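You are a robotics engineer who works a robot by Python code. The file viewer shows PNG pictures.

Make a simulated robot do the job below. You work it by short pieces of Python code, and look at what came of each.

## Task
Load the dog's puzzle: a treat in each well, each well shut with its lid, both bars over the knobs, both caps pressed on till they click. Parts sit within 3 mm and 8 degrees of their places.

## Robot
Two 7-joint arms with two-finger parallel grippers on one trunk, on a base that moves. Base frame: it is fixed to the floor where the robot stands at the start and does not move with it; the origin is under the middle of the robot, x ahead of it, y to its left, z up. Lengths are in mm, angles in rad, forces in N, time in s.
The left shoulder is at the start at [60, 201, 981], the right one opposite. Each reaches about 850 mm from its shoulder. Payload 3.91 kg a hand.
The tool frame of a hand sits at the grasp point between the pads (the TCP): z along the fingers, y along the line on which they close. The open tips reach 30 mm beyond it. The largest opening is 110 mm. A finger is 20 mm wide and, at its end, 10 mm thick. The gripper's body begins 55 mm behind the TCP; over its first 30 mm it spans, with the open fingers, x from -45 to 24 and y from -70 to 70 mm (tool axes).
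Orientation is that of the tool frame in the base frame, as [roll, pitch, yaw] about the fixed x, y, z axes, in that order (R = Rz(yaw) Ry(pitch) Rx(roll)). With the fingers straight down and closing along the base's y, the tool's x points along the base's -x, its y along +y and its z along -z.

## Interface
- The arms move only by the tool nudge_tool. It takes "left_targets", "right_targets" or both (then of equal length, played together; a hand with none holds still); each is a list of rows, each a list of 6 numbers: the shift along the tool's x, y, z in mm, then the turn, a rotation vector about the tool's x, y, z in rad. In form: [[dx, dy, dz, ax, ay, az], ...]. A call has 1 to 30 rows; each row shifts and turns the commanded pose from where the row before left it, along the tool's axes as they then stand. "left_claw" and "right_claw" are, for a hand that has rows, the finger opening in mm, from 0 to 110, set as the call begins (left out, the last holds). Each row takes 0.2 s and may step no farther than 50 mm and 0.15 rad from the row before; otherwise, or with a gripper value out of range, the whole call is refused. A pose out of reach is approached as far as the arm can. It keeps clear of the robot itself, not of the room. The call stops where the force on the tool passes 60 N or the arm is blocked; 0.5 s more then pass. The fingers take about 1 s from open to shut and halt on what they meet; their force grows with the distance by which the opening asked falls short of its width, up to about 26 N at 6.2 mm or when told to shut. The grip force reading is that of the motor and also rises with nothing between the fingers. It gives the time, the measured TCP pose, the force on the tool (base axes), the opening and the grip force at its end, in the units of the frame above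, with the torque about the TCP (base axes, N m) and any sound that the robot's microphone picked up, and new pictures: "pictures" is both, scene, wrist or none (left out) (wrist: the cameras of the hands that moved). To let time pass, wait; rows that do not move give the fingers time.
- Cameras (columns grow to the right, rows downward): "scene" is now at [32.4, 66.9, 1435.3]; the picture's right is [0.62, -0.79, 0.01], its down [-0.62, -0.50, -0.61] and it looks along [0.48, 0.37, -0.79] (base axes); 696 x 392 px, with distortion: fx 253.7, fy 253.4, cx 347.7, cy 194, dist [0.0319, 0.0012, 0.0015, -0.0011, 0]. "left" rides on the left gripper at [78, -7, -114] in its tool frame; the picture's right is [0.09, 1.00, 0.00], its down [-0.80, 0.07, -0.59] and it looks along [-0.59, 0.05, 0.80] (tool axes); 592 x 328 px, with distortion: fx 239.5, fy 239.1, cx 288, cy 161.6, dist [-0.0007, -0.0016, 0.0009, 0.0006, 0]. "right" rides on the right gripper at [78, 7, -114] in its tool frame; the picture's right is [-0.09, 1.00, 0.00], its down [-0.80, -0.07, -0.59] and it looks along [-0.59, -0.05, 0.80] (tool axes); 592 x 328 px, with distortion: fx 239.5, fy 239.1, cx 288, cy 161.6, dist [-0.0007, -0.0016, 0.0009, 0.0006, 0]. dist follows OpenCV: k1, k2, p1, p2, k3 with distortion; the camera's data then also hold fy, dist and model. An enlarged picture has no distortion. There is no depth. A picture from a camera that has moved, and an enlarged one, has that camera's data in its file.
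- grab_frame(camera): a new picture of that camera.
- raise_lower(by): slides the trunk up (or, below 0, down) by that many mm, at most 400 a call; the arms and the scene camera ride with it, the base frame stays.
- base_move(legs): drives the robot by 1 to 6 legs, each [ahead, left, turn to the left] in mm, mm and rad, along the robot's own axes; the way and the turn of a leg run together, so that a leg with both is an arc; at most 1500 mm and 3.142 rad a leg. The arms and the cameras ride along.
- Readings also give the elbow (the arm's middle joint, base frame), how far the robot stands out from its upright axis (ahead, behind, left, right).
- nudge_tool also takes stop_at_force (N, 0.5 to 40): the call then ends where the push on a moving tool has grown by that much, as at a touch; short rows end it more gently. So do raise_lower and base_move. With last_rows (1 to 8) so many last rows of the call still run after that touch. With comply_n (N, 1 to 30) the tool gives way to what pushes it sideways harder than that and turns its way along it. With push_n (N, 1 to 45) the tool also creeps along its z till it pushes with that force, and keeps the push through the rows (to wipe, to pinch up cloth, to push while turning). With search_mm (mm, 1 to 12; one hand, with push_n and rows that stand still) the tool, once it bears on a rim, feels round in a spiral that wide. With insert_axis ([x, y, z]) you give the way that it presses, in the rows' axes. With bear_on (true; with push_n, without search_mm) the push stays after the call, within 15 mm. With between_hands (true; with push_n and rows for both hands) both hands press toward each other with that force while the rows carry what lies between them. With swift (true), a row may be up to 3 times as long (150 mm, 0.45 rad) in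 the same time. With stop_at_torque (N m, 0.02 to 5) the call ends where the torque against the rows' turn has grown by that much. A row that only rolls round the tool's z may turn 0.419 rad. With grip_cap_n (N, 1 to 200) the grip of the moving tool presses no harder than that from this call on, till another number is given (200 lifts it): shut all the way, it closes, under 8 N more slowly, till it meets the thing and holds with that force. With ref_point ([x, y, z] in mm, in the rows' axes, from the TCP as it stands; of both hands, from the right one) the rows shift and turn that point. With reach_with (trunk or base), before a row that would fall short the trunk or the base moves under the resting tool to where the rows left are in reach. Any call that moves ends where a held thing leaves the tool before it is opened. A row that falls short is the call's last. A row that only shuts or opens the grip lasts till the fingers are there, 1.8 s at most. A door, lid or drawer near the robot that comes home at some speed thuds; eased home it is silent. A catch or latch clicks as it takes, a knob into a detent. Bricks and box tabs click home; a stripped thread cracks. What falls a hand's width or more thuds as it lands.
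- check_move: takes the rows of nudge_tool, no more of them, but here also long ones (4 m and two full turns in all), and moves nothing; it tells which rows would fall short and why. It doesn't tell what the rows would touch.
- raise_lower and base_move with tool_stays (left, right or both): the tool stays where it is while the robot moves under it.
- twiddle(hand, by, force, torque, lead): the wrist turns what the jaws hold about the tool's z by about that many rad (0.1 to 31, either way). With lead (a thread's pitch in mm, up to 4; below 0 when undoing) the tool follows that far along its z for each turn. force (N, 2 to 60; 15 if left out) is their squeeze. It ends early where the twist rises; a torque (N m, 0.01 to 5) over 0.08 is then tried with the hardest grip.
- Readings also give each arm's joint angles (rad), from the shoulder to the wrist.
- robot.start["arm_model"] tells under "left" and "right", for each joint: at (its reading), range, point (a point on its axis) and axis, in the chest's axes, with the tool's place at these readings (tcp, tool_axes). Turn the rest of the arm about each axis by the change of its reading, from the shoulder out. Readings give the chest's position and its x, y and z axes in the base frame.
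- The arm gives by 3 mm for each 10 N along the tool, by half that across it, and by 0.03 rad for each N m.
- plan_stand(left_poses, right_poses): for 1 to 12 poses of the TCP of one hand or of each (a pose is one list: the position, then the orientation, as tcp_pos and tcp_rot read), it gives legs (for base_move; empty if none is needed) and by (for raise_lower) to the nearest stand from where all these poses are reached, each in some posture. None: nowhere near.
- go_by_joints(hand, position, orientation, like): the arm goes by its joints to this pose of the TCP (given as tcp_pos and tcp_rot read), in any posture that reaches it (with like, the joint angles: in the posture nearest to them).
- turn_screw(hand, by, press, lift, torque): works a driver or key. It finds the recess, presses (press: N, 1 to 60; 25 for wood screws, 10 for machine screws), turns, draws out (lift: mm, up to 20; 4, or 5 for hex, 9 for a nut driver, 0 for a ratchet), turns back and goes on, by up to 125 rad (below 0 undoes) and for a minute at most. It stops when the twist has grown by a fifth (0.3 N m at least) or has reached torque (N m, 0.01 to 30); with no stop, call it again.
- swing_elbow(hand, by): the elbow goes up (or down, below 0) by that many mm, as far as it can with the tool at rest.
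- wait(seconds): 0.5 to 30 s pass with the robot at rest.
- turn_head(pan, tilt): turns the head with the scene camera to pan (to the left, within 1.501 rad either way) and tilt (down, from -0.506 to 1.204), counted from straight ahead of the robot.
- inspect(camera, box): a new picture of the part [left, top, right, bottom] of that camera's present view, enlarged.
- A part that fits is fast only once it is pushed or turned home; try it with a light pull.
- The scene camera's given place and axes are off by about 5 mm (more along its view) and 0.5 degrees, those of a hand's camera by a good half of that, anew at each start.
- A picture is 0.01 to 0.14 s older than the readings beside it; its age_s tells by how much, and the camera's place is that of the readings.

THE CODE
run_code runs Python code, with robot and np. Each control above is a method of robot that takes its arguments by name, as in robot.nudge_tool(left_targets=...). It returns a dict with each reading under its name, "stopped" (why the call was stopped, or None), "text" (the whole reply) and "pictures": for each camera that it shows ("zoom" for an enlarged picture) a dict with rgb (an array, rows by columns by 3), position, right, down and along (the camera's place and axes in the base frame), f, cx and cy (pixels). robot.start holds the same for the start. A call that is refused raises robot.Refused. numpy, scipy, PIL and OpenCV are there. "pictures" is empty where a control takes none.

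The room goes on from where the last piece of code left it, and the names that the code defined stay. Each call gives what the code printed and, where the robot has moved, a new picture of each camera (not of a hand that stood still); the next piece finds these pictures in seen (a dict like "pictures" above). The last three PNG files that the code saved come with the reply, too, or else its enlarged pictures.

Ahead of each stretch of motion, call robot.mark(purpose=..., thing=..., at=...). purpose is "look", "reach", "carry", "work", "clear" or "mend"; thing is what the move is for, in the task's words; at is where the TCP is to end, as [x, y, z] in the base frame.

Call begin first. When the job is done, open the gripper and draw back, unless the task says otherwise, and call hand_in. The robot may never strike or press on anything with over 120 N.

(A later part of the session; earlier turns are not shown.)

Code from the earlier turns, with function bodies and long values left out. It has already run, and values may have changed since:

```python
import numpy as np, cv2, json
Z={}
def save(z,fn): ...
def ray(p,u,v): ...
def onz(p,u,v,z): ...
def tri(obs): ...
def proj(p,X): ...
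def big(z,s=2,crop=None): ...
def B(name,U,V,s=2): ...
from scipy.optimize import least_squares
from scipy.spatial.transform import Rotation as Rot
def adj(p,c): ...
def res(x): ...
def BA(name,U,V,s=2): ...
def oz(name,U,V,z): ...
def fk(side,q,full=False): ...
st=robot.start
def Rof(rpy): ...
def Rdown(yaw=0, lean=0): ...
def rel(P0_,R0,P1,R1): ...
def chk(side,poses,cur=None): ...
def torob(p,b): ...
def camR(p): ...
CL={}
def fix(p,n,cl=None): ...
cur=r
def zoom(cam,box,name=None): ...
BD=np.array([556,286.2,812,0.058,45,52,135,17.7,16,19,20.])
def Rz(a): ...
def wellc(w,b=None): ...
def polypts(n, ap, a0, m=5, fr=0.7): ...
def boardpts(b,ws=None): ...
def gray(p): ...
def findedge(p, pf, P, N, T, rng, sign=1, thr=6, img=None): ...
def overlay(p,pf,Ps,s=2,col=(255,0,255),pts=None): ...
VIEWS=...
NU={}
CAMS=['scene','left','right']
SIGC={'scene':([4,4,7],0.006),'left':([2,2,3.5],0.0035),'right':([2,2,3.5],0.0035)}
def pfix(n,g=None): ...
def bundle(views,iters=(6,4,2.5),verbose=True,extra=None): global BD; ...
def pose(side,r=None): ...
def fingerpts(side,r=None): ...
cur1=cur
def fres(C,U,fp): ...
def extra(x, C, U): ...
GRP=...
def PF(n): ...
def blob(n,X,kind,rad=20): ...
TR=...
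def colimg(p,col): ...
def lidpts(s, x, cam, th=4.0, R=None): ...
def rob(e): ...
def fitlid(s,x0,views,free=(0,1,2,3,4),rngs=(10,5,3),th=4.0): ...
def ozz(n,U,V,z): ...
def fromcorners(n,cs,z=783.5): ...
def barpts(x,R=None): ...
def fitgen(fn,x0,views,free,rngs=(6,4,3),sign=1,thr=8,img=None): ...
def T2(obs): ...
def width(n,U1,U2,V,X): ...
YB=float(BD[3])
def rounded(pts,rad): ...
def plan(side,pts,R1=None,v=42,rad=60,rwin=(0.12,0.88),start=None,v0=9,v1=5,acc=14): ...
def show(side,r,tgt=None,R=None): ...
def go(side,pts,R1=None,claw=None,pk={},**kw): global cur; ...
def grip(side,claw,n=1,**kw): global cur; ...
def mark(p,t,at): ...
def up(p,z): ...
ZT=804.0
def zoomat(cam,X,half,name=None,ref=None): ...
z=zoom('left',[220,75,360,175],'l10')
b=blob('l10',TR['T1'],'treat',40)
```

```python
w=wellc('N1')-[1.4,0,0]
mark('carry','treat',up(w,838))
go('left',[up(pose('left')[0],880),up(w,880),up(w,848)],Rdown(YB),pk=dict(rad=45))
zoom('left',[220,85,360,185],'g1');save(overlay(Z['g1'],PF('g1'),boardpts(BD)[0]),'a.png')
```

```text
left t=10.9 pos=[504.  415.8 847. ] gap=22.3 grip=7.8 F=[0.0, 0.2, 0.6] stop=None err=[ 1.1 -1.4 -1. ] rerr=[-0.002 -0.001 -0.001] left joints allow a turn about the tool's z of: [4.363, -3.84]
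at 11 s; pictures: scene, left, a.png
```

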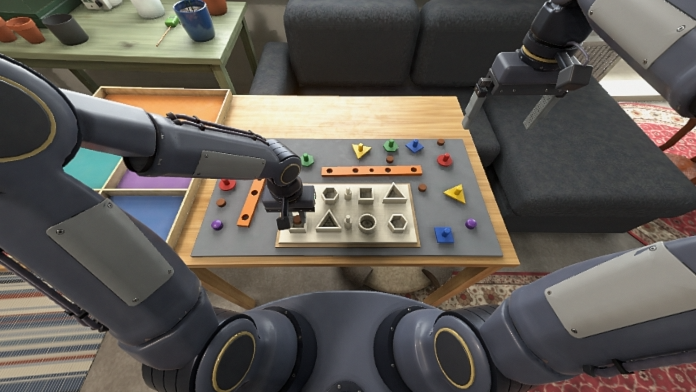

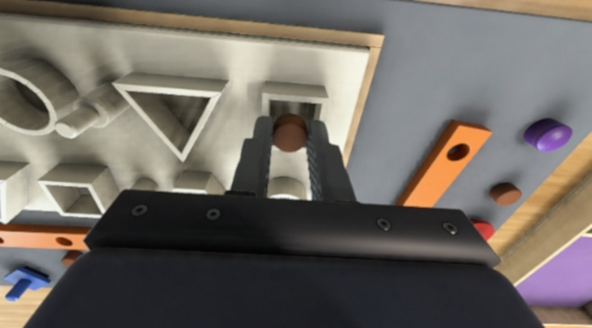

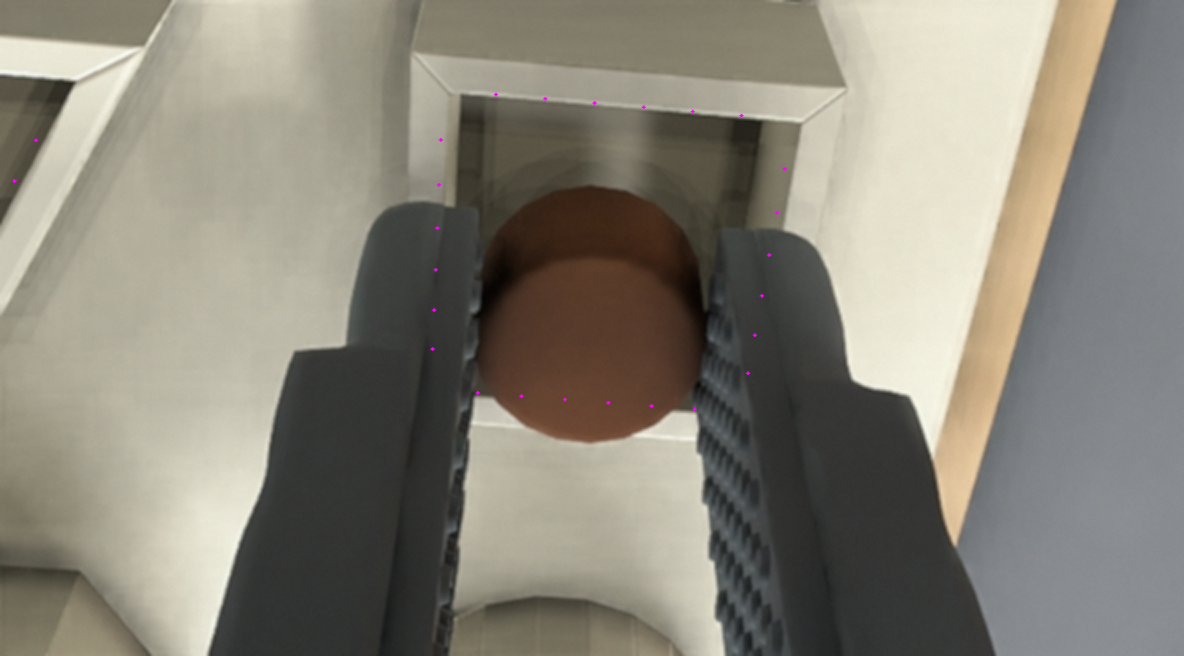

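```python
zoom('left',[220,70,360,170],'l12');zoom('left',[90,60,250,170],'l13');zoom('left',[0,50,180,225],'l14')
for n in('l12','l13','l14'):GRP[n]='l_3';VIEWS.append((n,'l_3'))
bundle(VIEWS,iters=(8,3),extra=extra);FP=extra.fp;print(FP)
print(wellc('N1'))
```

```text
board [558.2225 285.2687 811.0244   0.0577  46.0004  51.9973 134.9893  17.919   15.9648  18.9506  19.9391] 
 sd [0.4007 0.1747 1.7453 0.0006 0.0154 0.0137 0.0184 0.0165 0.0152 0.0199 0.0192]
scene [ 0.4651 -0.9892  4.2401  0.0044  0.008  -0.0037] sd [0.6626 1.1462 1.4753 0.0008 0.0009 0.0007]
left [-1.7511  0.8448 -1.0884 -0.0006  0.004   0.0014] sd [0.166  1.0492 1.4509 0.0006 0.0006 0.0006]
right [-1.0094 -0.0855  2.1052  0.003  -0.0037  0.0042] sd [0.1975 1.0502 1.4995 0.0012 0.0009 0.0007]
l_0 [ 0.5431  0.1779  0.2785 -0.0005  0.0015 -0.0004]
l_1 [ 0.5972  0.034  -0.4822  0.0005  0.0002 -0.0005]
l_2 [-0.0681 -0.2631 -0.0689  0.0002 -0.0005  0.0005]
l_3 [-0.542  -0.132   0.1729  0.0001 -0.0005  0.0005]
r_0 [-0.141  -0.3595 -0.0022  0.0006 -0.0001 -0.0012]
r_1 [-0.316   0.2812  0.0823 -0.0005 -0.0004  0.0008]
s_0 [ 0.2733  0.0408 -0.0545  0.0001  0.0007  0.0001]
s_1 [-0.2707 -0.0464  0.0623 -0.     -0.0006 -0.0001]
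s1 145 0.09; s2 115 0.11; l1 118 0.13; l2 123 0.16; r1 66 0.08; s7 136 0.14; s8 139 0.13; l5 122 0.14; l6 171 0.15; r2 48 0.1; r3 54 0.08; l11 42 0.12; l12 11 0.21; l13 24 0.07; l14 88 0.15; 
[ 9.50228204 55.62562654 25.22847638]
[504.51645316 417.38161197 811.02441789]
at 11 s; pictures: 088_zoom.png, 089_zoom.png, 090_zoom.png
```

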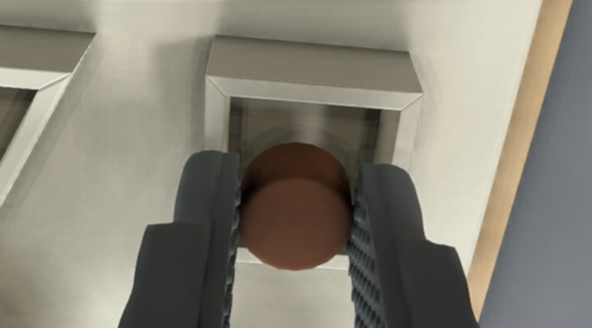

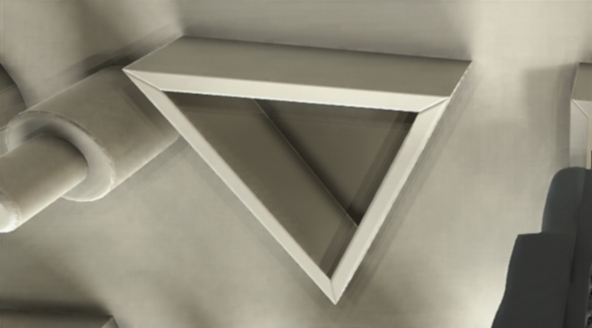

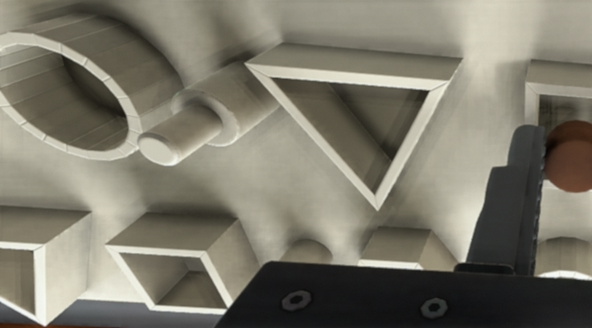

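```python
w=wellc('N1')-[1.4,-0.4,0]
go('left',[up(w,837.5)],Rdown(YB),stop_at_force=3)
zoom('left',[220,85,360,185],'g1');save(overlay(Z['g1'],PF('g1'),boardpts(BD)[0]),'a.png')
```

```text
left t=11.8 pos=[502.6 417.9 838. ] gap=22.3 grip=7.2 F=[-0.1, -0.1, 0.0] stop=None err=[-0.5  0.1  0.5] rerr=[-0.002 -0.001 -0.001] left joints allow a turn about the tool's z of: [4.363, -3.84]
at 12 s; pictures: scene, left, a.png
```

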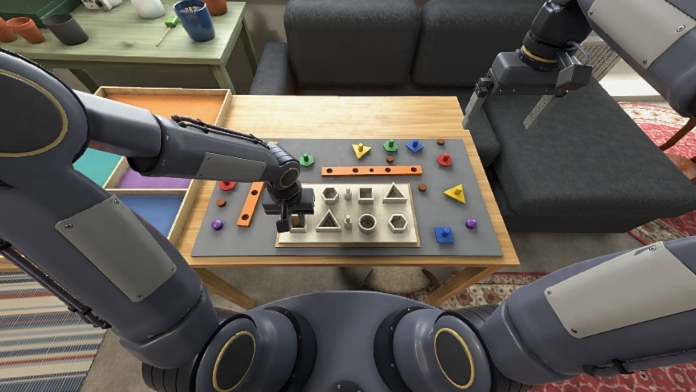

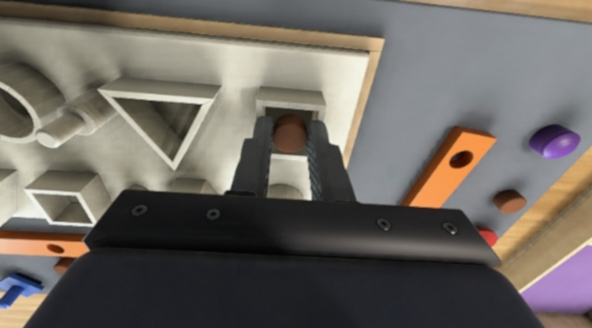

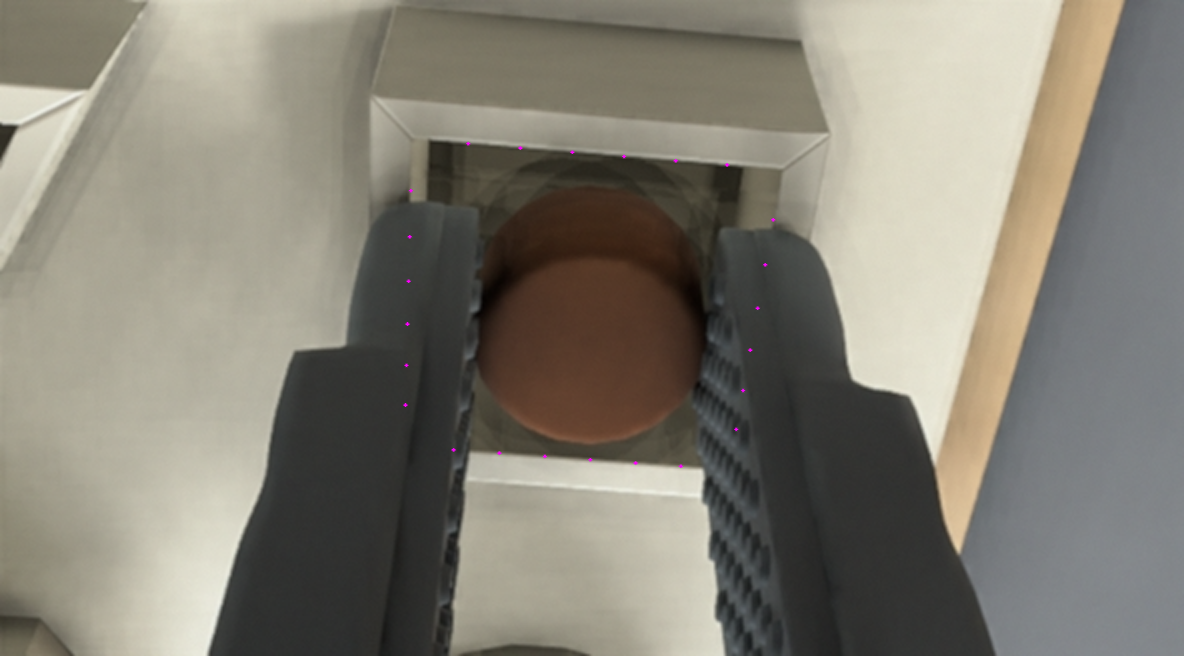

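```python
mark('clear','treat',pose('left')[0])
grip('left',31)
zoom('left',[220,75,360,175],'g1');save(big(Z['g1']),'a.png')
def reach(side,thing,X,z,R,claw,zt=878,rad=45,**kw):
    mark('reach',thing,up(X,z))
    return go(side,[up(pose(side)[0],zt),up(X,zt),up(X,z)],R,claw=claw,pk=dict(rad=rad),**kw)
reach('left','treat',TR['T2'],ZT,Rdown(YB),42)
zoom('left',[220,85,360,185],'g1');save(big(Z['g1']),'b.png')
zoomat('scene',wellc('N1'),58,'g2');save(big(Z['g2']),'c.png')
```

```text
left t=12.4 pos=[502.4 417.6 838.4] gap=31.1 grip=0.1 F=[0.6, 0.4, -0.6] stop=None left joints allow a turn about the tool's z of: [4.363, -3.84]
left t=15.0 pos=[569.5 656.4 802.8] gap=42.3 grip=0.1 F=[0.6, -0.4, -0.6] stop=None err=[ 0.9  0.6 -1.2] rerr=[ 0.001  0.004 -0.004] left joints allow a turn about the tool's z of: [3.316, -4.189]
at 15 s; pictures: scene, left, a.png, b.png, c.png
```

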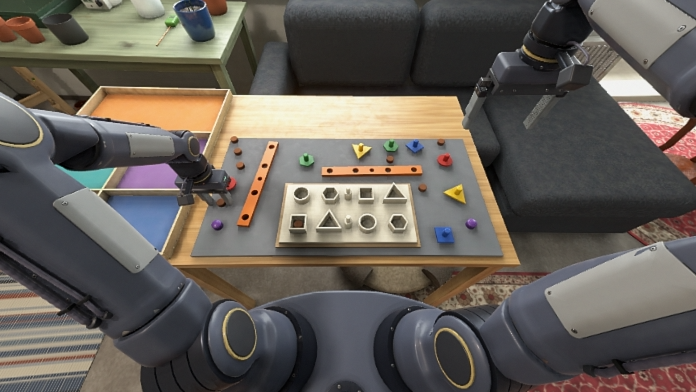

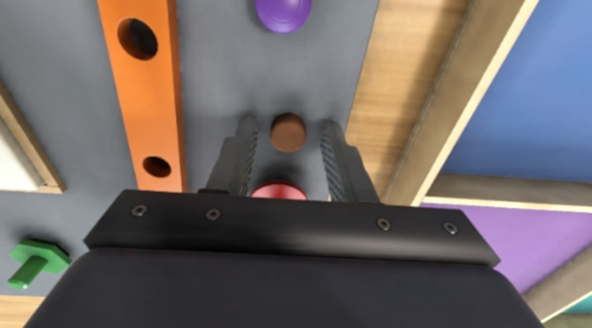

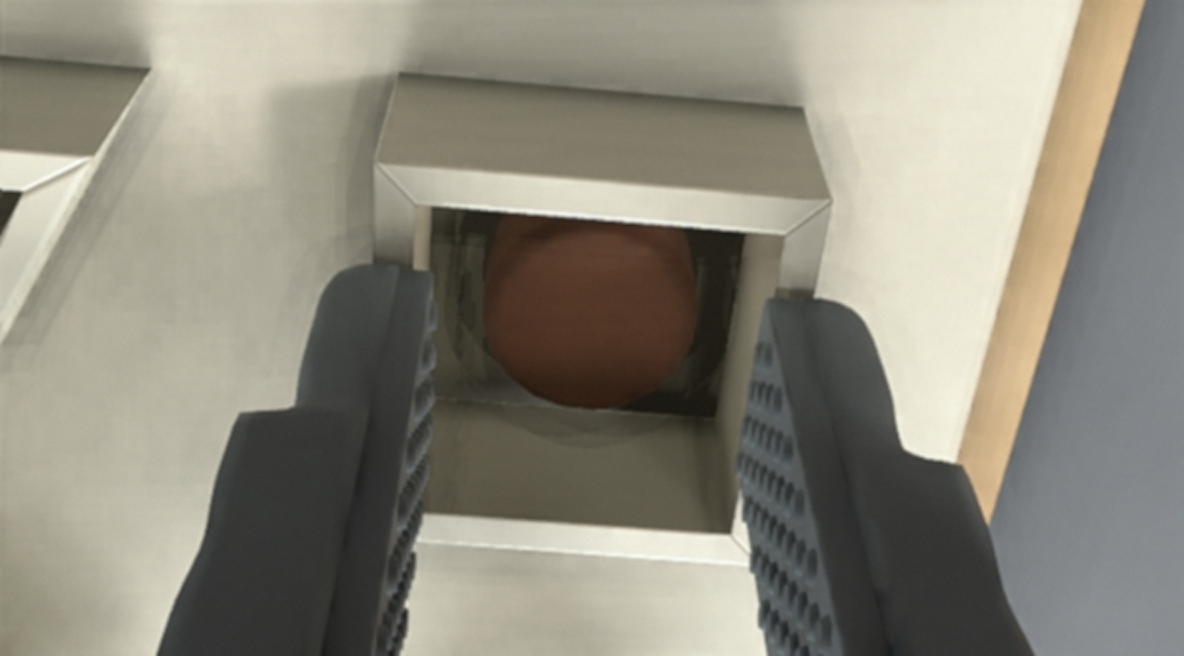

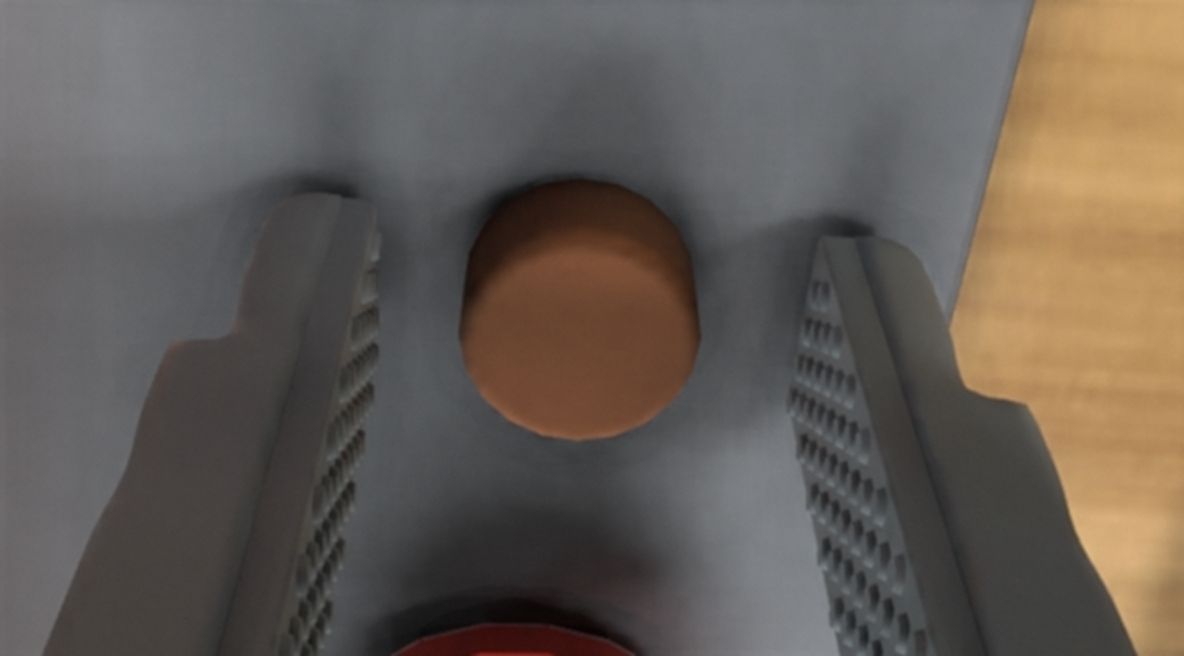

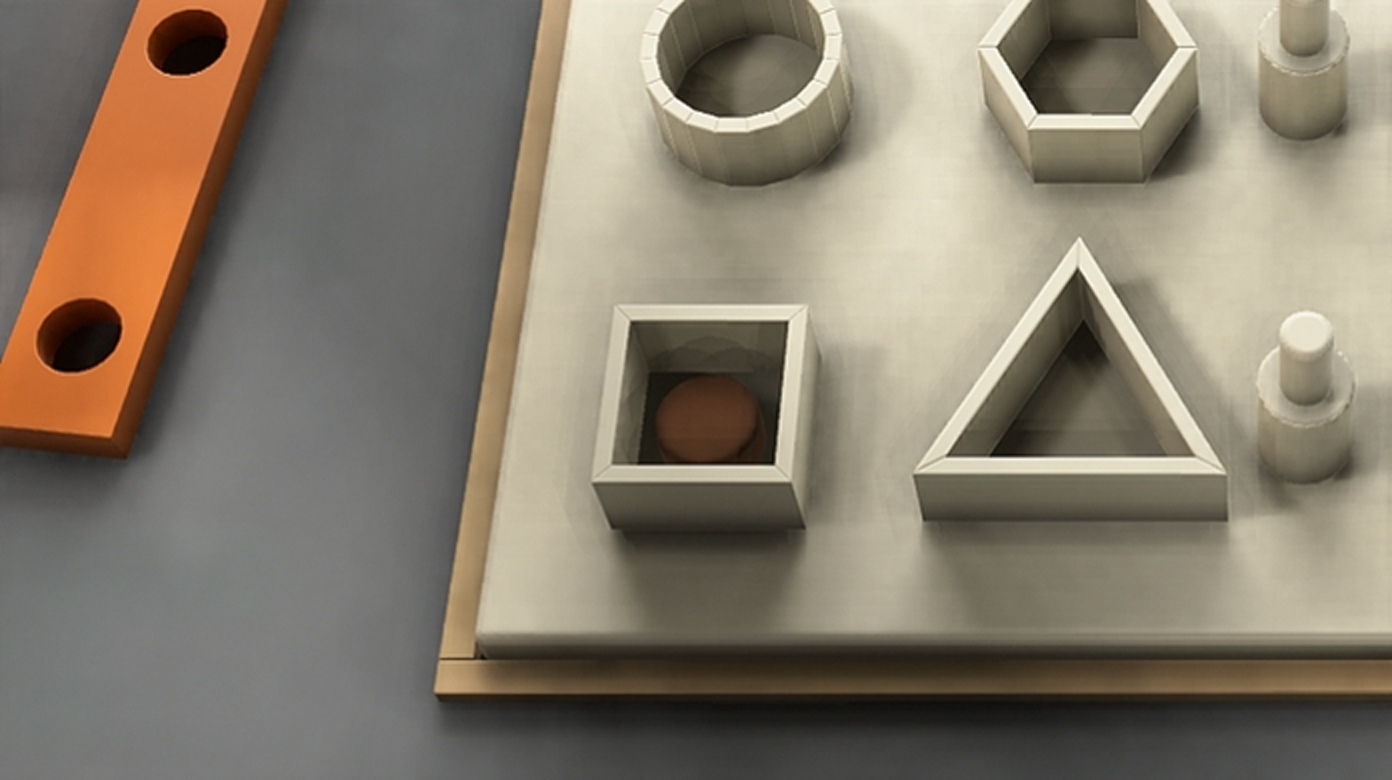

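```python
OFF={}
def take(side,thing,X,claw,**kw):
    mark('reach',thing,pose(side)[0]);grip(side,claw,**kw)
    P,R=pose(side);o=R.T@(np.array(X[:3],float)-P);o[1]=0;OFF[side]=o;print(' in hand',o.round(1))
def carry(side,thing,X,R,zt,rad=45,zend=None,**kw):
    # X: where the held thing's reference point is to go
    T=np.array(X,float)-R@OFF[side]
    if zend is not None:T[2]=zend
    mark('carry',thing,T)
    return go(side,[up(pose(side)[0],zt),up(T,zt),T],R,pk=dict(rad=rad),**kw)
def letgo(side,thing,claw):
    mark('clear',thing,pose(side)[0]);return grip(side,claw)
def handpic(side,fn,box=[220,75,360,175],s=1):
    z=zoom(side,box,'g1');im=overlay(z,PF('g1'),boardpts(BD)[0],s=s)
    if fn:save(im,fn)
    return im
take('left','treat',TR['T2'],20.5)
carry('left','treat',up(wellc('N2'),812),Rdown(YB),882,zend=838.3)
handpic('left','a.png',s=2)
```

```text
left t=16.0 pos=[569.4 656.5 803. ] gap=22.7 grip=7.3 F=[0.1, 0.2, 2.7] stop=None left joints allow a turn about the tool's z of: [3.316, -4.189]
 in hand [ 0.7  0.  24. ]
left t=19.0 pos=[511.8 334.6 838.4] gap=22.7 grip=7.1 F=[0.6, -0.5, 0.6] stop=None err=[1.8 0.  0.1] rerr=[-0.003 -0.002  0.008] left joints allow a turn about the tool's z of: [4.538, -3.491]
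at 19 s; pictures: scene, left, a.png
```

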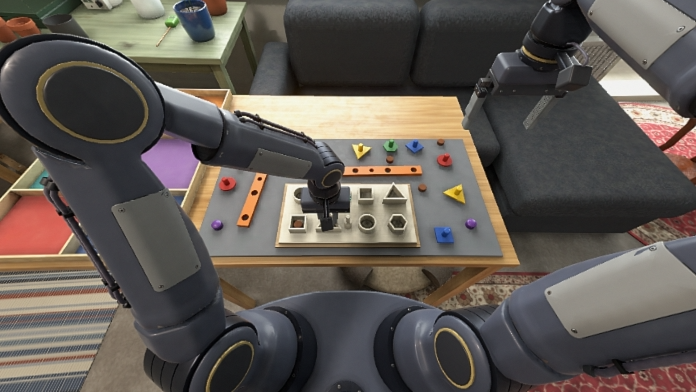

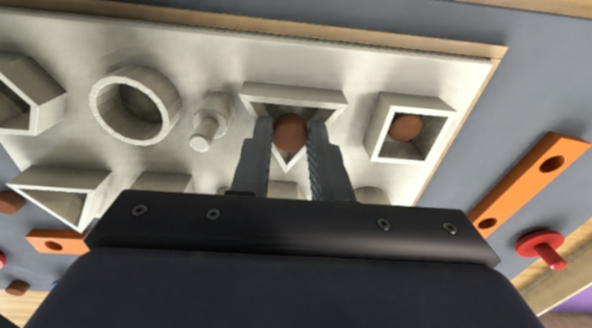

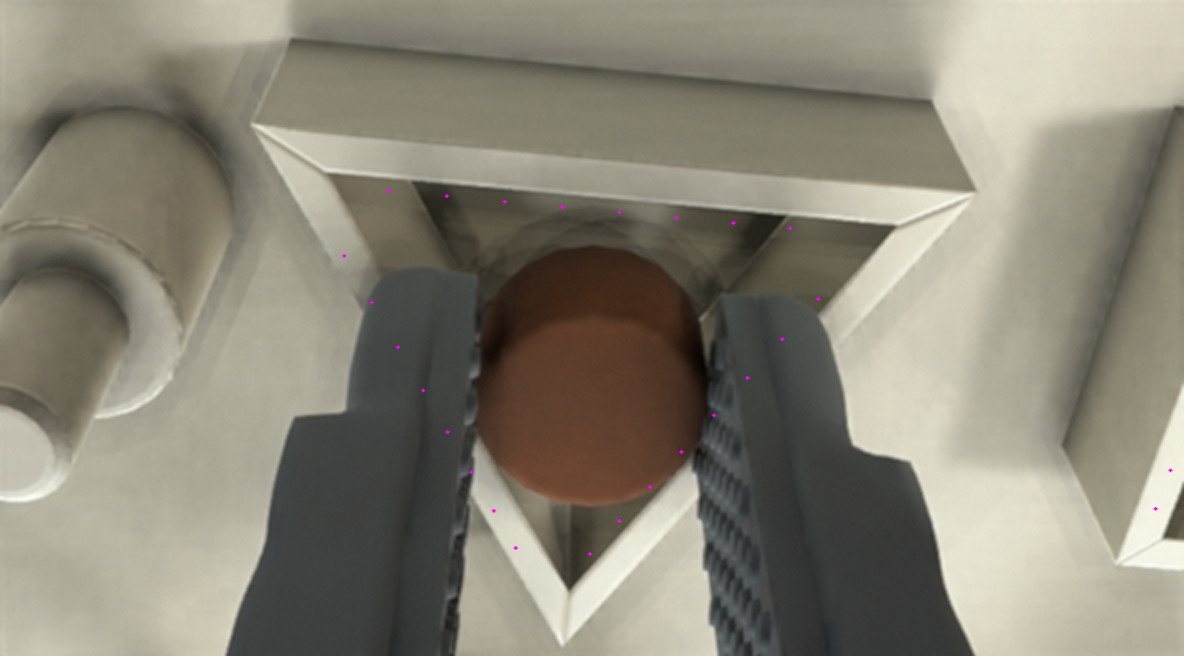

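```python
letgo('left','treat',31)
a=handpic('left',None)
reach('left','treat',TR['T3'],ZT,Rdown(YB),42)
b=handpic('left',None)
take('left','treat',TR['T3'],20.5)
carry('left','treat',up(wellc('F3'),812),Rdown(YB),884,zend=838.5)
c=handpic('left',None)
save(np.vstack([np.hstack([a,b]),np.hstack([c,c*0])]),'a.png')
```

```text
left t=19.8 pos=[511.4 334.8 839.2] gap=31.2 grip=0.0 F=[1.1, -0.3, -0.1] stop=None left joints allow a turn about the tool's z of: [4.538, -3.491]
left t=23.1 pos=[708.9 639.4 803.6] gap=42.6 grip=0.2 F=[-0.5, 0.4, 0.4] stop=None err=[-0.3 -1.  -0.4] rerr=[ 0.004  0.002 -0.   ] left joints allow a turn about the tool's z of: [3.316, -3.665]
left t=24.0 pos=[709.9 638.7 805.5] gap=22.5 grip=7.3 F=[0.1, -0.2, -0.2] stop=None left joints allow a turn about the tool's z of: [3.316, -3.665]
 in hand [ 0.5  0.  26.5]
left t=27.6 pos=[606.2 235.1 836.8] gap=22.5 grip=7.6 F=[0.2, 0.9, 1.7] stop=None err=[-1.4 -0.9 -1.7] rerr=[-0.007 -0.005 -0.001] left joints allow a turn about the tool's z of: [4.363, -3.142]
at 28 s; pictures: scene, left, a.png
```

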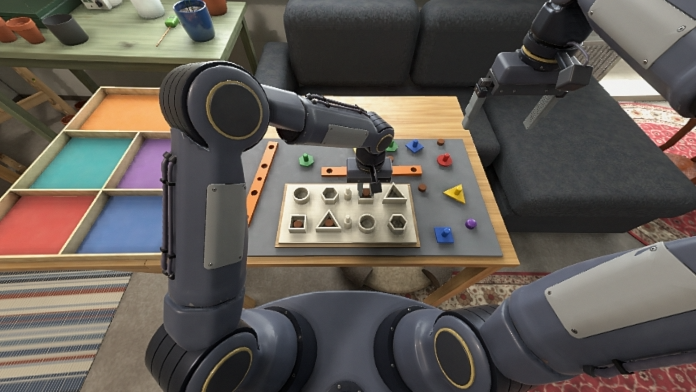

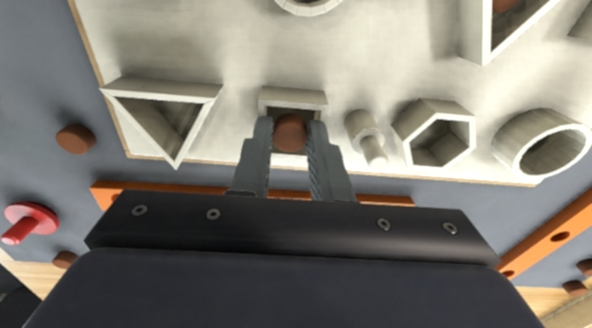

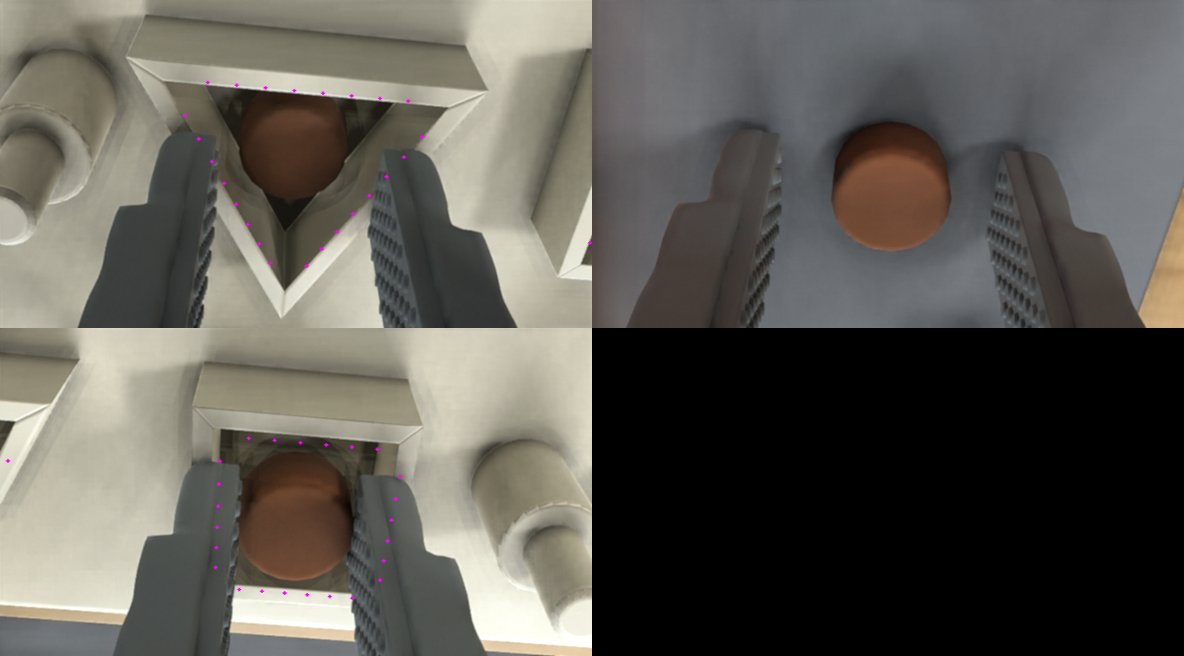

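```python
import time
r=robot.grab_frame(camera='left');print(r.keys(),r['text'])
p=r['pictures']['left']
def toolcam(side,rd,p):
    P,R=pose(side,rd);return R.T@(p['position']-P),R.T@camR(p)
for sd in('left','right'):
    t_,R_=toolcam(sd,st,st['pictures'][sd]);print(sd,t_.round(2),R_.T.round(4))
print(toolcam('left',cur1,Z['l5'])[0].round(2),toolcam('right',cur1,Z['r2'])[0].round(2))
print(toolcam('left',cur,Z['g1'])[0].round(2),toolcam('left',cur,p)[0].round(2),p['position'],Z['g1']['position'],p['age_s'])
handpic('left','a.png',s=2)
```

```text
dict_keys(['stopped', 'text', 'taken', 'pictures']) taken
left [  80.91   -7.67 -114.53] [[ 0.0881  0.9961  0.0016]
 [-0.8     0.0717 -0.5957]
 [-0.5935  0.0513  0.8032]]
right [  77.2     8.69 -114.71] [[-0.09    0.9959  0.    ]
 [-0.8007 -0.0723 -0.5946]
 [-0.5921 -0.0535  0.8041]]
[  78.4    -6.97 -113.4 ] [  77.      7.35 -113.78]
[  80.56   -7.99 -114.45] [  80.56   -7.99 -114.45] [525.6 223.4 950.9] [525.6 223.4 950.9] 0.031
at 28 s; pictures: a.png
```

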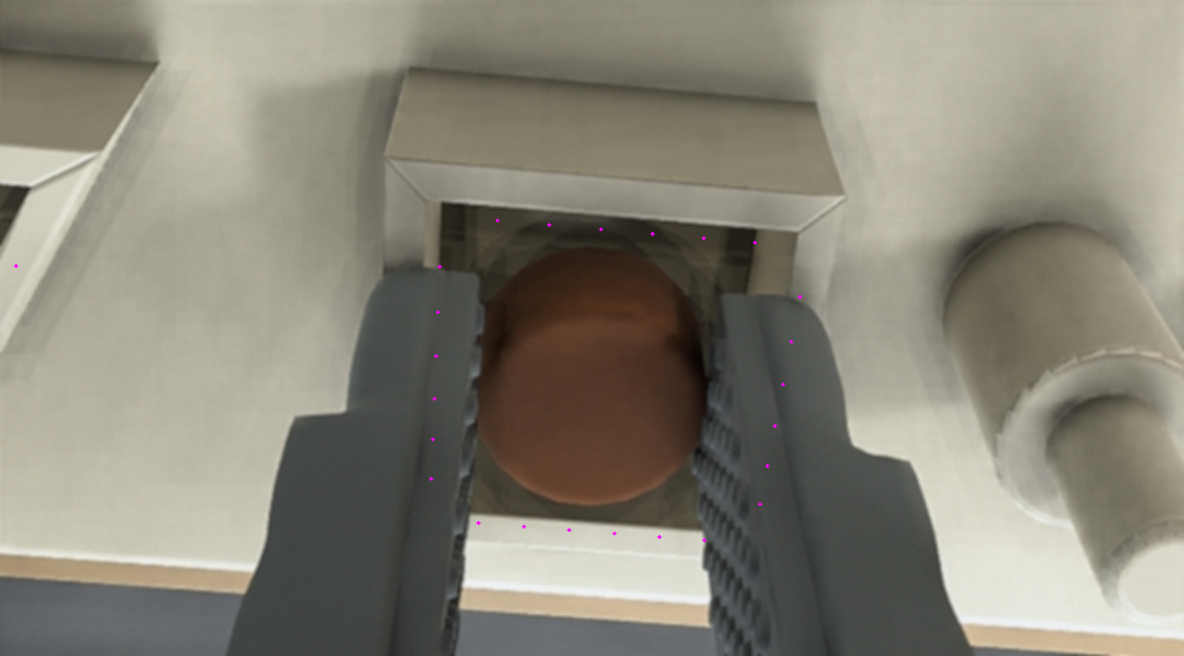

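```python
def pnp(pics,cam,ws=None,rngs=(12,5,3),c0=None):
    c=(CL[cam] if c0 is None else c0).copy();P,N,T=boardpts(BD,ws)
    for rng in rngs:
        obs=[]
        for p in pics:
            q,nn,ok=findedge(p,fix(p,cam,c),P,N,T,rng*p['f']/1000+1,thr=8);obs.append((p,q[ok],nn[ok],ok))
        def res(y):
            return np.concatenate([rob(((proj(fix(p,cam,y),P[ok])-q)*nn).sum(1)/0.5) for p,q,nn,ok in obs if ok.any()]+[(y-CL[cam])/[3,3,3,.01,.01,.01]])
        r=least_squares(res,c,x_scale='jac');c=r.x
    return c,len(r.fun),round(float(np.median(abs(r.fun))*0.5),2)
def wide(side):
    return [zoom(side,b) for b in([0,0,300,200],[150,40,440,200],[292,0,592,200])]
pics=wide('left');c,n_,e=pnp(pics,'left');print(c-CL['left'],n_,e)
pt=fix(pics[0],'left',c)
for nm,rd,p in(('st',st,st['pictures']['left']),('cur1',cur1,Z['l5']),('now',cur,pics[0])):
    t_,R_=toolcam('left',rd,p);print(nm,'given',t_.round(2),Rot.from_matrix(R_).as_rotvec().round(4))
for nm,rd,p in(('st',st,PF('l1')),('cur1',cur1,PF('l5')),('now',cur,pt)):
    t_,R_=toolcam('left',rd,p);print(nm,'solved',t_.round(2),Rot.from_matrix(R_).as_rotvec().round(4))
print(cur['text'])
save(overlay(pics[1],fix(pics[1],'left',c),boardpts(BD)[0]),'a.png')
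```

```text
[ 1.21259349  0.9643555   1.25182059 -0.00123548  0.00056573  0.00176323] 154 0.09
st given [  80.91   -7.67 -114.53] [-0.5142 -0.4729  1.4275]
cur1 given [  78.4    -6.97 -113.4 ] [-0.5141 -0.4706  1.4275]
now given [  80.56   -7.99 -114.45] [-0.5138 -0.4708  1.4266]
st solved [  80.47   -8.84 -115.79] [-0.5192 -0.4692  1.4265]
cur1 solved [  78.52   -8.13 -115.19] [-0.5173 -0.4672  1.427 ]
now solved [  78.97   -8.39 -115.39] [-0.5193 -0.4679  1.4279]
t: 27.6
left_tcp_pos: [606.2, 235.1, 836.8]
left_tcp_rot: [-3.134, 0.005, -3.085]
left_contact_force: [0.2, 0.9, 1.7]
left_ft_torque: [0.0, 0.03, 0.01]
left_finger_gap: 22.5
left_grasp_force: 7.6
left_joint angles: [-0.515, 0.908, 0.133, 1.545, -0.483, 0.951, 0.942]
left_elbow: [441.8, 433.6, 1223.4]
right_tcp_pos: [605.9, -3.2, 1100.0]
right_tcp_rot: [-3.141, 0.001, -3.087]
right_contact_force: [0.0, 0.6, 0.3]
right_ft_torque: [-0.01, -0.02, 0.01]
right_finger_gap: 110.1
right_grasp_force: 0.0
right_joint angles: [-0.175, 0.178, -0.138, 1.377, -0.328, 1.599, 0.031]
right_elbow: [297.0, -27.1, 1296.0]
left joints allow a turn about the tool's z of: [4.363, -3.142]
trunk travel left (down, up): [-425.0, 165.0]
robot x, y, heading: [161.0, 270.2, 0.057]
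stands out: [499.0, 287.0, 295.0, 368.0]
chest position: [159.7, 269.6, 981.7]
chest axes: [[0.9984, 0.0559, -0.0018], [-0.0559, 0.9984, 0.0009], [0.0019, -0.0008, 1.0]]
head pan, tilt: [-0.002, 1.0]
at 28 s; pictures: a.png
```

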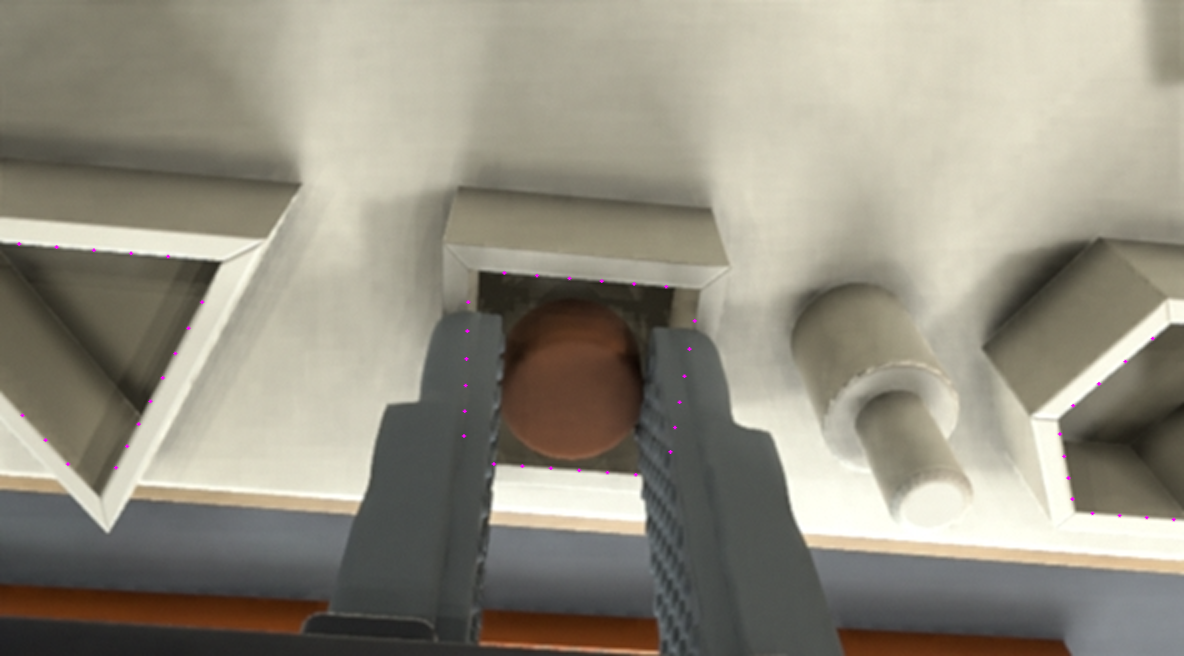

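```python
TC={}
for sd,sg in(('left',-1),('right',1)):
    R_=Rot.from_matrix([toolcam(sd,st,st['pictures'][sd])[1],toolcam(sd,cur1,Z['l5' if sd=='left' else 'r2'])[1]]).mean().as_matrix()
    TC[sd]=(np.array([78.,7*sg,-114]),R_)
def retie(p,side,PR):
    P,R=PR;p['position']=P+R@TC[side][0];M=R@TC[side][1];p['right'],p['down'],p['along']=M.T;p['tcp']=PR;return p
for i,p in enumerate(pics):Z[f'l{15+i}']=p;GRP[f'l{15+i}']='l_4';VIEWS.append((f'l{15+i}','l_4'))
old={n:PF(n) for n in GRP if n[0] in 'lr'};old['l15']=pt
TP={'l_0':pose('left',st),'r_0':pose('right',st),'l_1':pose('left',cur1),'r_1':pose('right',cur1),'l_2':(np.array([456.2,601.6,845.7]),Rof([3.14,-0.003,-3.087])),
'l_3':(np.array([504,415.8,847.]),Rot.from_rotvec([-0.002,-0.001,-0.001]).as_matrix()@Rdown(YB)),'l_4':pose('left')}
for n,g in GRP.items():
    if g in TP:retie(Z[n],Z[n]['cam'],TP[g])
for n in('fl1','fl2'):retie(Z[n],'left',TP['l_1'])
for n in('fr1','fr2'):retie(Z[n],'right',TP['r_1'])
def diffc(p,q):
    Rc=camR(p);return np.r_[Rc.T@(q['position']-p['position']),Rc.T@Rot.from_matrix(camR(q)@Rc.T).as_rotvec()]
D={}
for n,g in GRP.items():
    if g in TP and g not in D:D[g]=diffc(Z[n],old[n])
for sd in('left','right'):
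    CL[sd]=np.mean([v for g,v in D.items() if g[0]==sd[0]],0)
    for g,v in D.items():
        if g[0]==sd[0]:NU[g]=v-CL[sd];print(g,v.round(4))
def bundle(views,iters=(3,),verbose=True,extra=None):
    global BD
    gs=sorted(set(g for _,g in views))
    for rng in iters:
        P,N,T=boardpts(BD);obs=[]
        for n,g in views:
            q,nn,ok=findedge(Z[n],pfix(n,g),P,N,T,rng,thr=8)
            if ok.any():obs.append((n,g,q[ok],nn[ok],ok))
        def res(x):
            P=boardpts(x[:11])[0];C={c:x[11+6*i:17+6*i] for i,c in enumerate(CAMS)};U={g:x[29+6*i:35+6*i] for i,g in enumerate(gs)};o=[]
            for n,g,q,nn,ok in obs:
                p=Z[n];o.append(rob(((proj(fix(p,p['cam'],C[p['cam']]+U[g]),P[ok])-q)*nn).sum(1)/0.6))
            for c in CAMS:o+=[C[c][:3]/SIGC[c][0],C[c][3:]/SIGC[c][1]]
            for g in gs:o+=[U[g][:3]/(1.2 if g[0]=='s' else 0.35),U[g][3:]/0.0012]
            if extra:o+=extra(x,C,U)
            return np.concatenate(o)
        x0=np.r_[BD,np.concatenate([CL[c] for c in CAMS]),np.concatenate([NU.get(g,np.zeros(6)) for g in gs])]
        s=least_squares(res,x0,x_scale='jac',max_nfev=25);x=s.x;BD=x[:11].copy()
        for i,c in enumerate(CAMS):CL[c]=x[11+6*i:17+6*i].copy()
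        for i,g in enumerate(gs):NU[g]=x[29+6*i:35+6*i].copy()
    sd=np.sqrt(np.diag(np.linalg.inv(s.jac.T@s.jac)))
    if verbose:
        print('board',BD[:4].round(4),' sd',sd[:4].round(4))
        for i,c in enumerate(CAMS):print(c,CL[c].round(4),'sd',sd[11+6*i:17+6*i].round(4))
        for g in gs:print(g,NU[g].round(4))
bundle(VIEWS,iters=(4,2.5),extra=extra);FP=extra.fp;print(FP,(fres(CL,NU,FP)*2).round(1))
```

```text
l_0 [-1.6132 -1.0384 -2.9984 -0.0019  0.0047  0.0009]
l_1 [-1.0845  0.2071 -1.3258  0.0006  0.0049  0.001 ]
l_2 [-2.2442  0.6687 -0.9406  0.0014  0.0055  0.0004]
l_3 [-2.0241  0.0349 -1.9868  0.0002  0.0031  0.0015]
l_4 [-1.2983 -0.0458 -1.7638 -0.0011  0.0052  0.0023]
r_0 [ 0.5988  0.4997  1.9096  0.0021 -0.0038  0.0058]
r_1 [-0.8868  0.8468  2.9382  0.0041 -0.004   0.0022]
board [558.0531 285.1675 811.1041   0.0579]  sd [0.4231 0.1891 1.7951 0.0006]
scene [ 0.8113 -0.9058  3.944   0.0042  0.0075 -0.0038] sd [1.0471 1.3823 1.7015 0.0011 0.0011 0.001 ]
left [-1.7214  0.2125 -2.0452  0.0001  0.0046  0.0013] sd [0.1739 1.0804 1.4919 0.0007 0.0007 0.0007]
right [-0.6256  0.2158  1.9508  0.0019 -0.0032  0.0039] sd [0.2229 1.0837 1.5441 0.0014 0.0011 0.0009]
l_0 [ 0.1892 -0.4237 -0.8017 -0.0003 -0.0002 -0.0007]
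l_1 [ 0.4854  0.0275 -0.0114  0.0005  0.0011 -0.0003]
l_2 [-0.2052  0.3857  0.4805  0.0009  0.0011 -0.0002]
l_3 [-0.4029 -0.2763 -0.1103  0.0002 -0.0014  0.0002]
l_4 [ 0.2936 -0.2086  0.1239 -0.0003  0.0009  0.0009]
r_0 [ 0.2117  0.2394 -0.054  -0.0005  0.0006  0.0014]
r_1 [-0.3663 -0.0726  0.2752  0.0003 -0.0011 -0.0018]
s_0 [ 0.7716  0.1672 -0.0502  0.0003  0.0002  0.0001]
s_1 [-0.6985 -0.2488  0.166  -0.0002  0.0001 -0.0002]
[ 9.57012755 56.01607382 25.37357919] [ 1.  -0.4 -0.3  0.9 -0.5  1.7 -2.2  0.2 -0.8 -0.7 -0.4 -2.5  1.1  1.2  0.6  1.1  0.   0.3 -0.3  1.6  0.1  0.  -1.5  1.6]
at 28 s; pictures: none, as the robot has not moved
```

```python
def zoom(cam,box,name=None):
    r=robot.inspect(camera=cam,box=[int(round(b)) for b in box]); z=r['pictures']['zoom'];z['cam']=cam
    if cam!='scene':retie(z,cam,pose(cam))
    if name: Z[name]=z
    return z
o,d=ray(PF('s9'),*B('s9',140,225)[1:]);print('tray top',(o+d*(757-o[1])/d[1]).round())
CMD={sd:pose(sd) for sd in('left','right')};LOG=[]
def track(side,rows):
    P,R=CMD[side]
    for r_ in rows:P=P+R@np.array(r_[:3]);R=R@Rot.from_rotvec(r_[3:]).as_matrix()
    CMD[side]=(P,R);Pm,Rm=pose(side);e=np.r_[Pm-P,Rot.from_matrix(Rm@R.T).as_rotvec()];LOG.append((side,P,R,e));print('   vs summed rows',e[:3].round(1),e[3:].round(3))
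def show(side,r,tgt=None,R=None):
    P,Rm=pose(side,r);s=f"{side} t={r['t']} pos={P} gap={r[side+'_finger_gap']} grip={r[side+'_grasp_force']} F={r[side+'_contact_force']} stop={r['stopped']}"
    if tgt is not None:s+=f' err={(P-tgt).round(1)}'
    if R is not None:s+=f' rerr={Rot.from_matrix(Rm@R.T).as_rotvec().round(3)}'
    ex=[l for l in r['text'].split('\n') if not any(l.startswith(k) for k in('t:','left_','right_','trunk travel','robot x','stands out','chest','head pan','left joints allow','right joints allow'))]
    print(s,*ex)
def go(side,pts,R1=None,claw=None,pk={},**kw):
    global cur
    rows,poses=plan(side,pts,R1,**pk)
    a={side+'_targets':rows}
    if claw is not None:a[side+'_claw']=claw
    cur=robot.nudge_tool(**a,**kw);show(side,cur,poses[-1][0],poses[-1][1]);track(side,rows);return cur
def grip(side,claw,n=1,**kw):
    global cur
    cur=robot.nudge_tool(**{side+'_targets':[[0]*6]*n,side+'_claw':claw},**kw);show(side,cur);track(side,[]);return cur
def sheet(ims,fn):
    ims=list(ims)
    if len(ims)%2:ims.append(ims[0]*0)
    save(np.vstack([np.hstack(ims[i:i+2]) for i in range(0,len(ims),2)]),fn)
letgo('left','treat',31)
a=handpic('left',None)
reach('left','treat',TR['T7'],ZT,Rdown(YB),42,zt=884)
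b=handpic('left',None)
take('left','treat',TR['T7'],20.5)
carry('left','treat',up(wellc('F2'),812),Rdown(YB),884,zend=838.8)
c=handpic('left',None)
sheet([a,b,c],'a.png')
```

```text
tray top [756. 757. 801.]
left t=28.3 pos=[604.7 235.2 836.4] gap=31.0 grip=0.0 F=[0.4, -1.4, 2.5] stop=None
   vs summed rows [-1.5  0.1 -0.4] [0.001 0.001 0.002]
left t=32.2 pos=[771.4 666.2 807. ] gap=42.1 grip=0.1 F=[0.1, -0.4, 0.3] stop=None err=[3.1 0.3 3. ] rerr=[ 0.002 -0.001  0.002]
   vs summed rows [0.7 0.8 2.8] [0.003 0.    0.004]
left t=33.4 pos=[771.3 666.4 807. ] gap=22.4 grip=8.3 F=[0.4, -0.7, -0.2] stop=None
   vs summed rows [0.6 1.  2.8] [0.002 0.002 0.004]
 in hand [ 3.  0. 28.]
left t=36.5 pos=[601.8 338.7 838.6] gap=22.1 grip=7.5 F=[0.0, -0.3, -0.5] stop=None err=[-2.2 -1.2 -0.2] rerr=[0.004 0.001 0.002]
   vs summed rows [-0.3 -1.   2.2] [0.006 0.003 0.005]
at 37 s; pictures: scene, left, a.png
```

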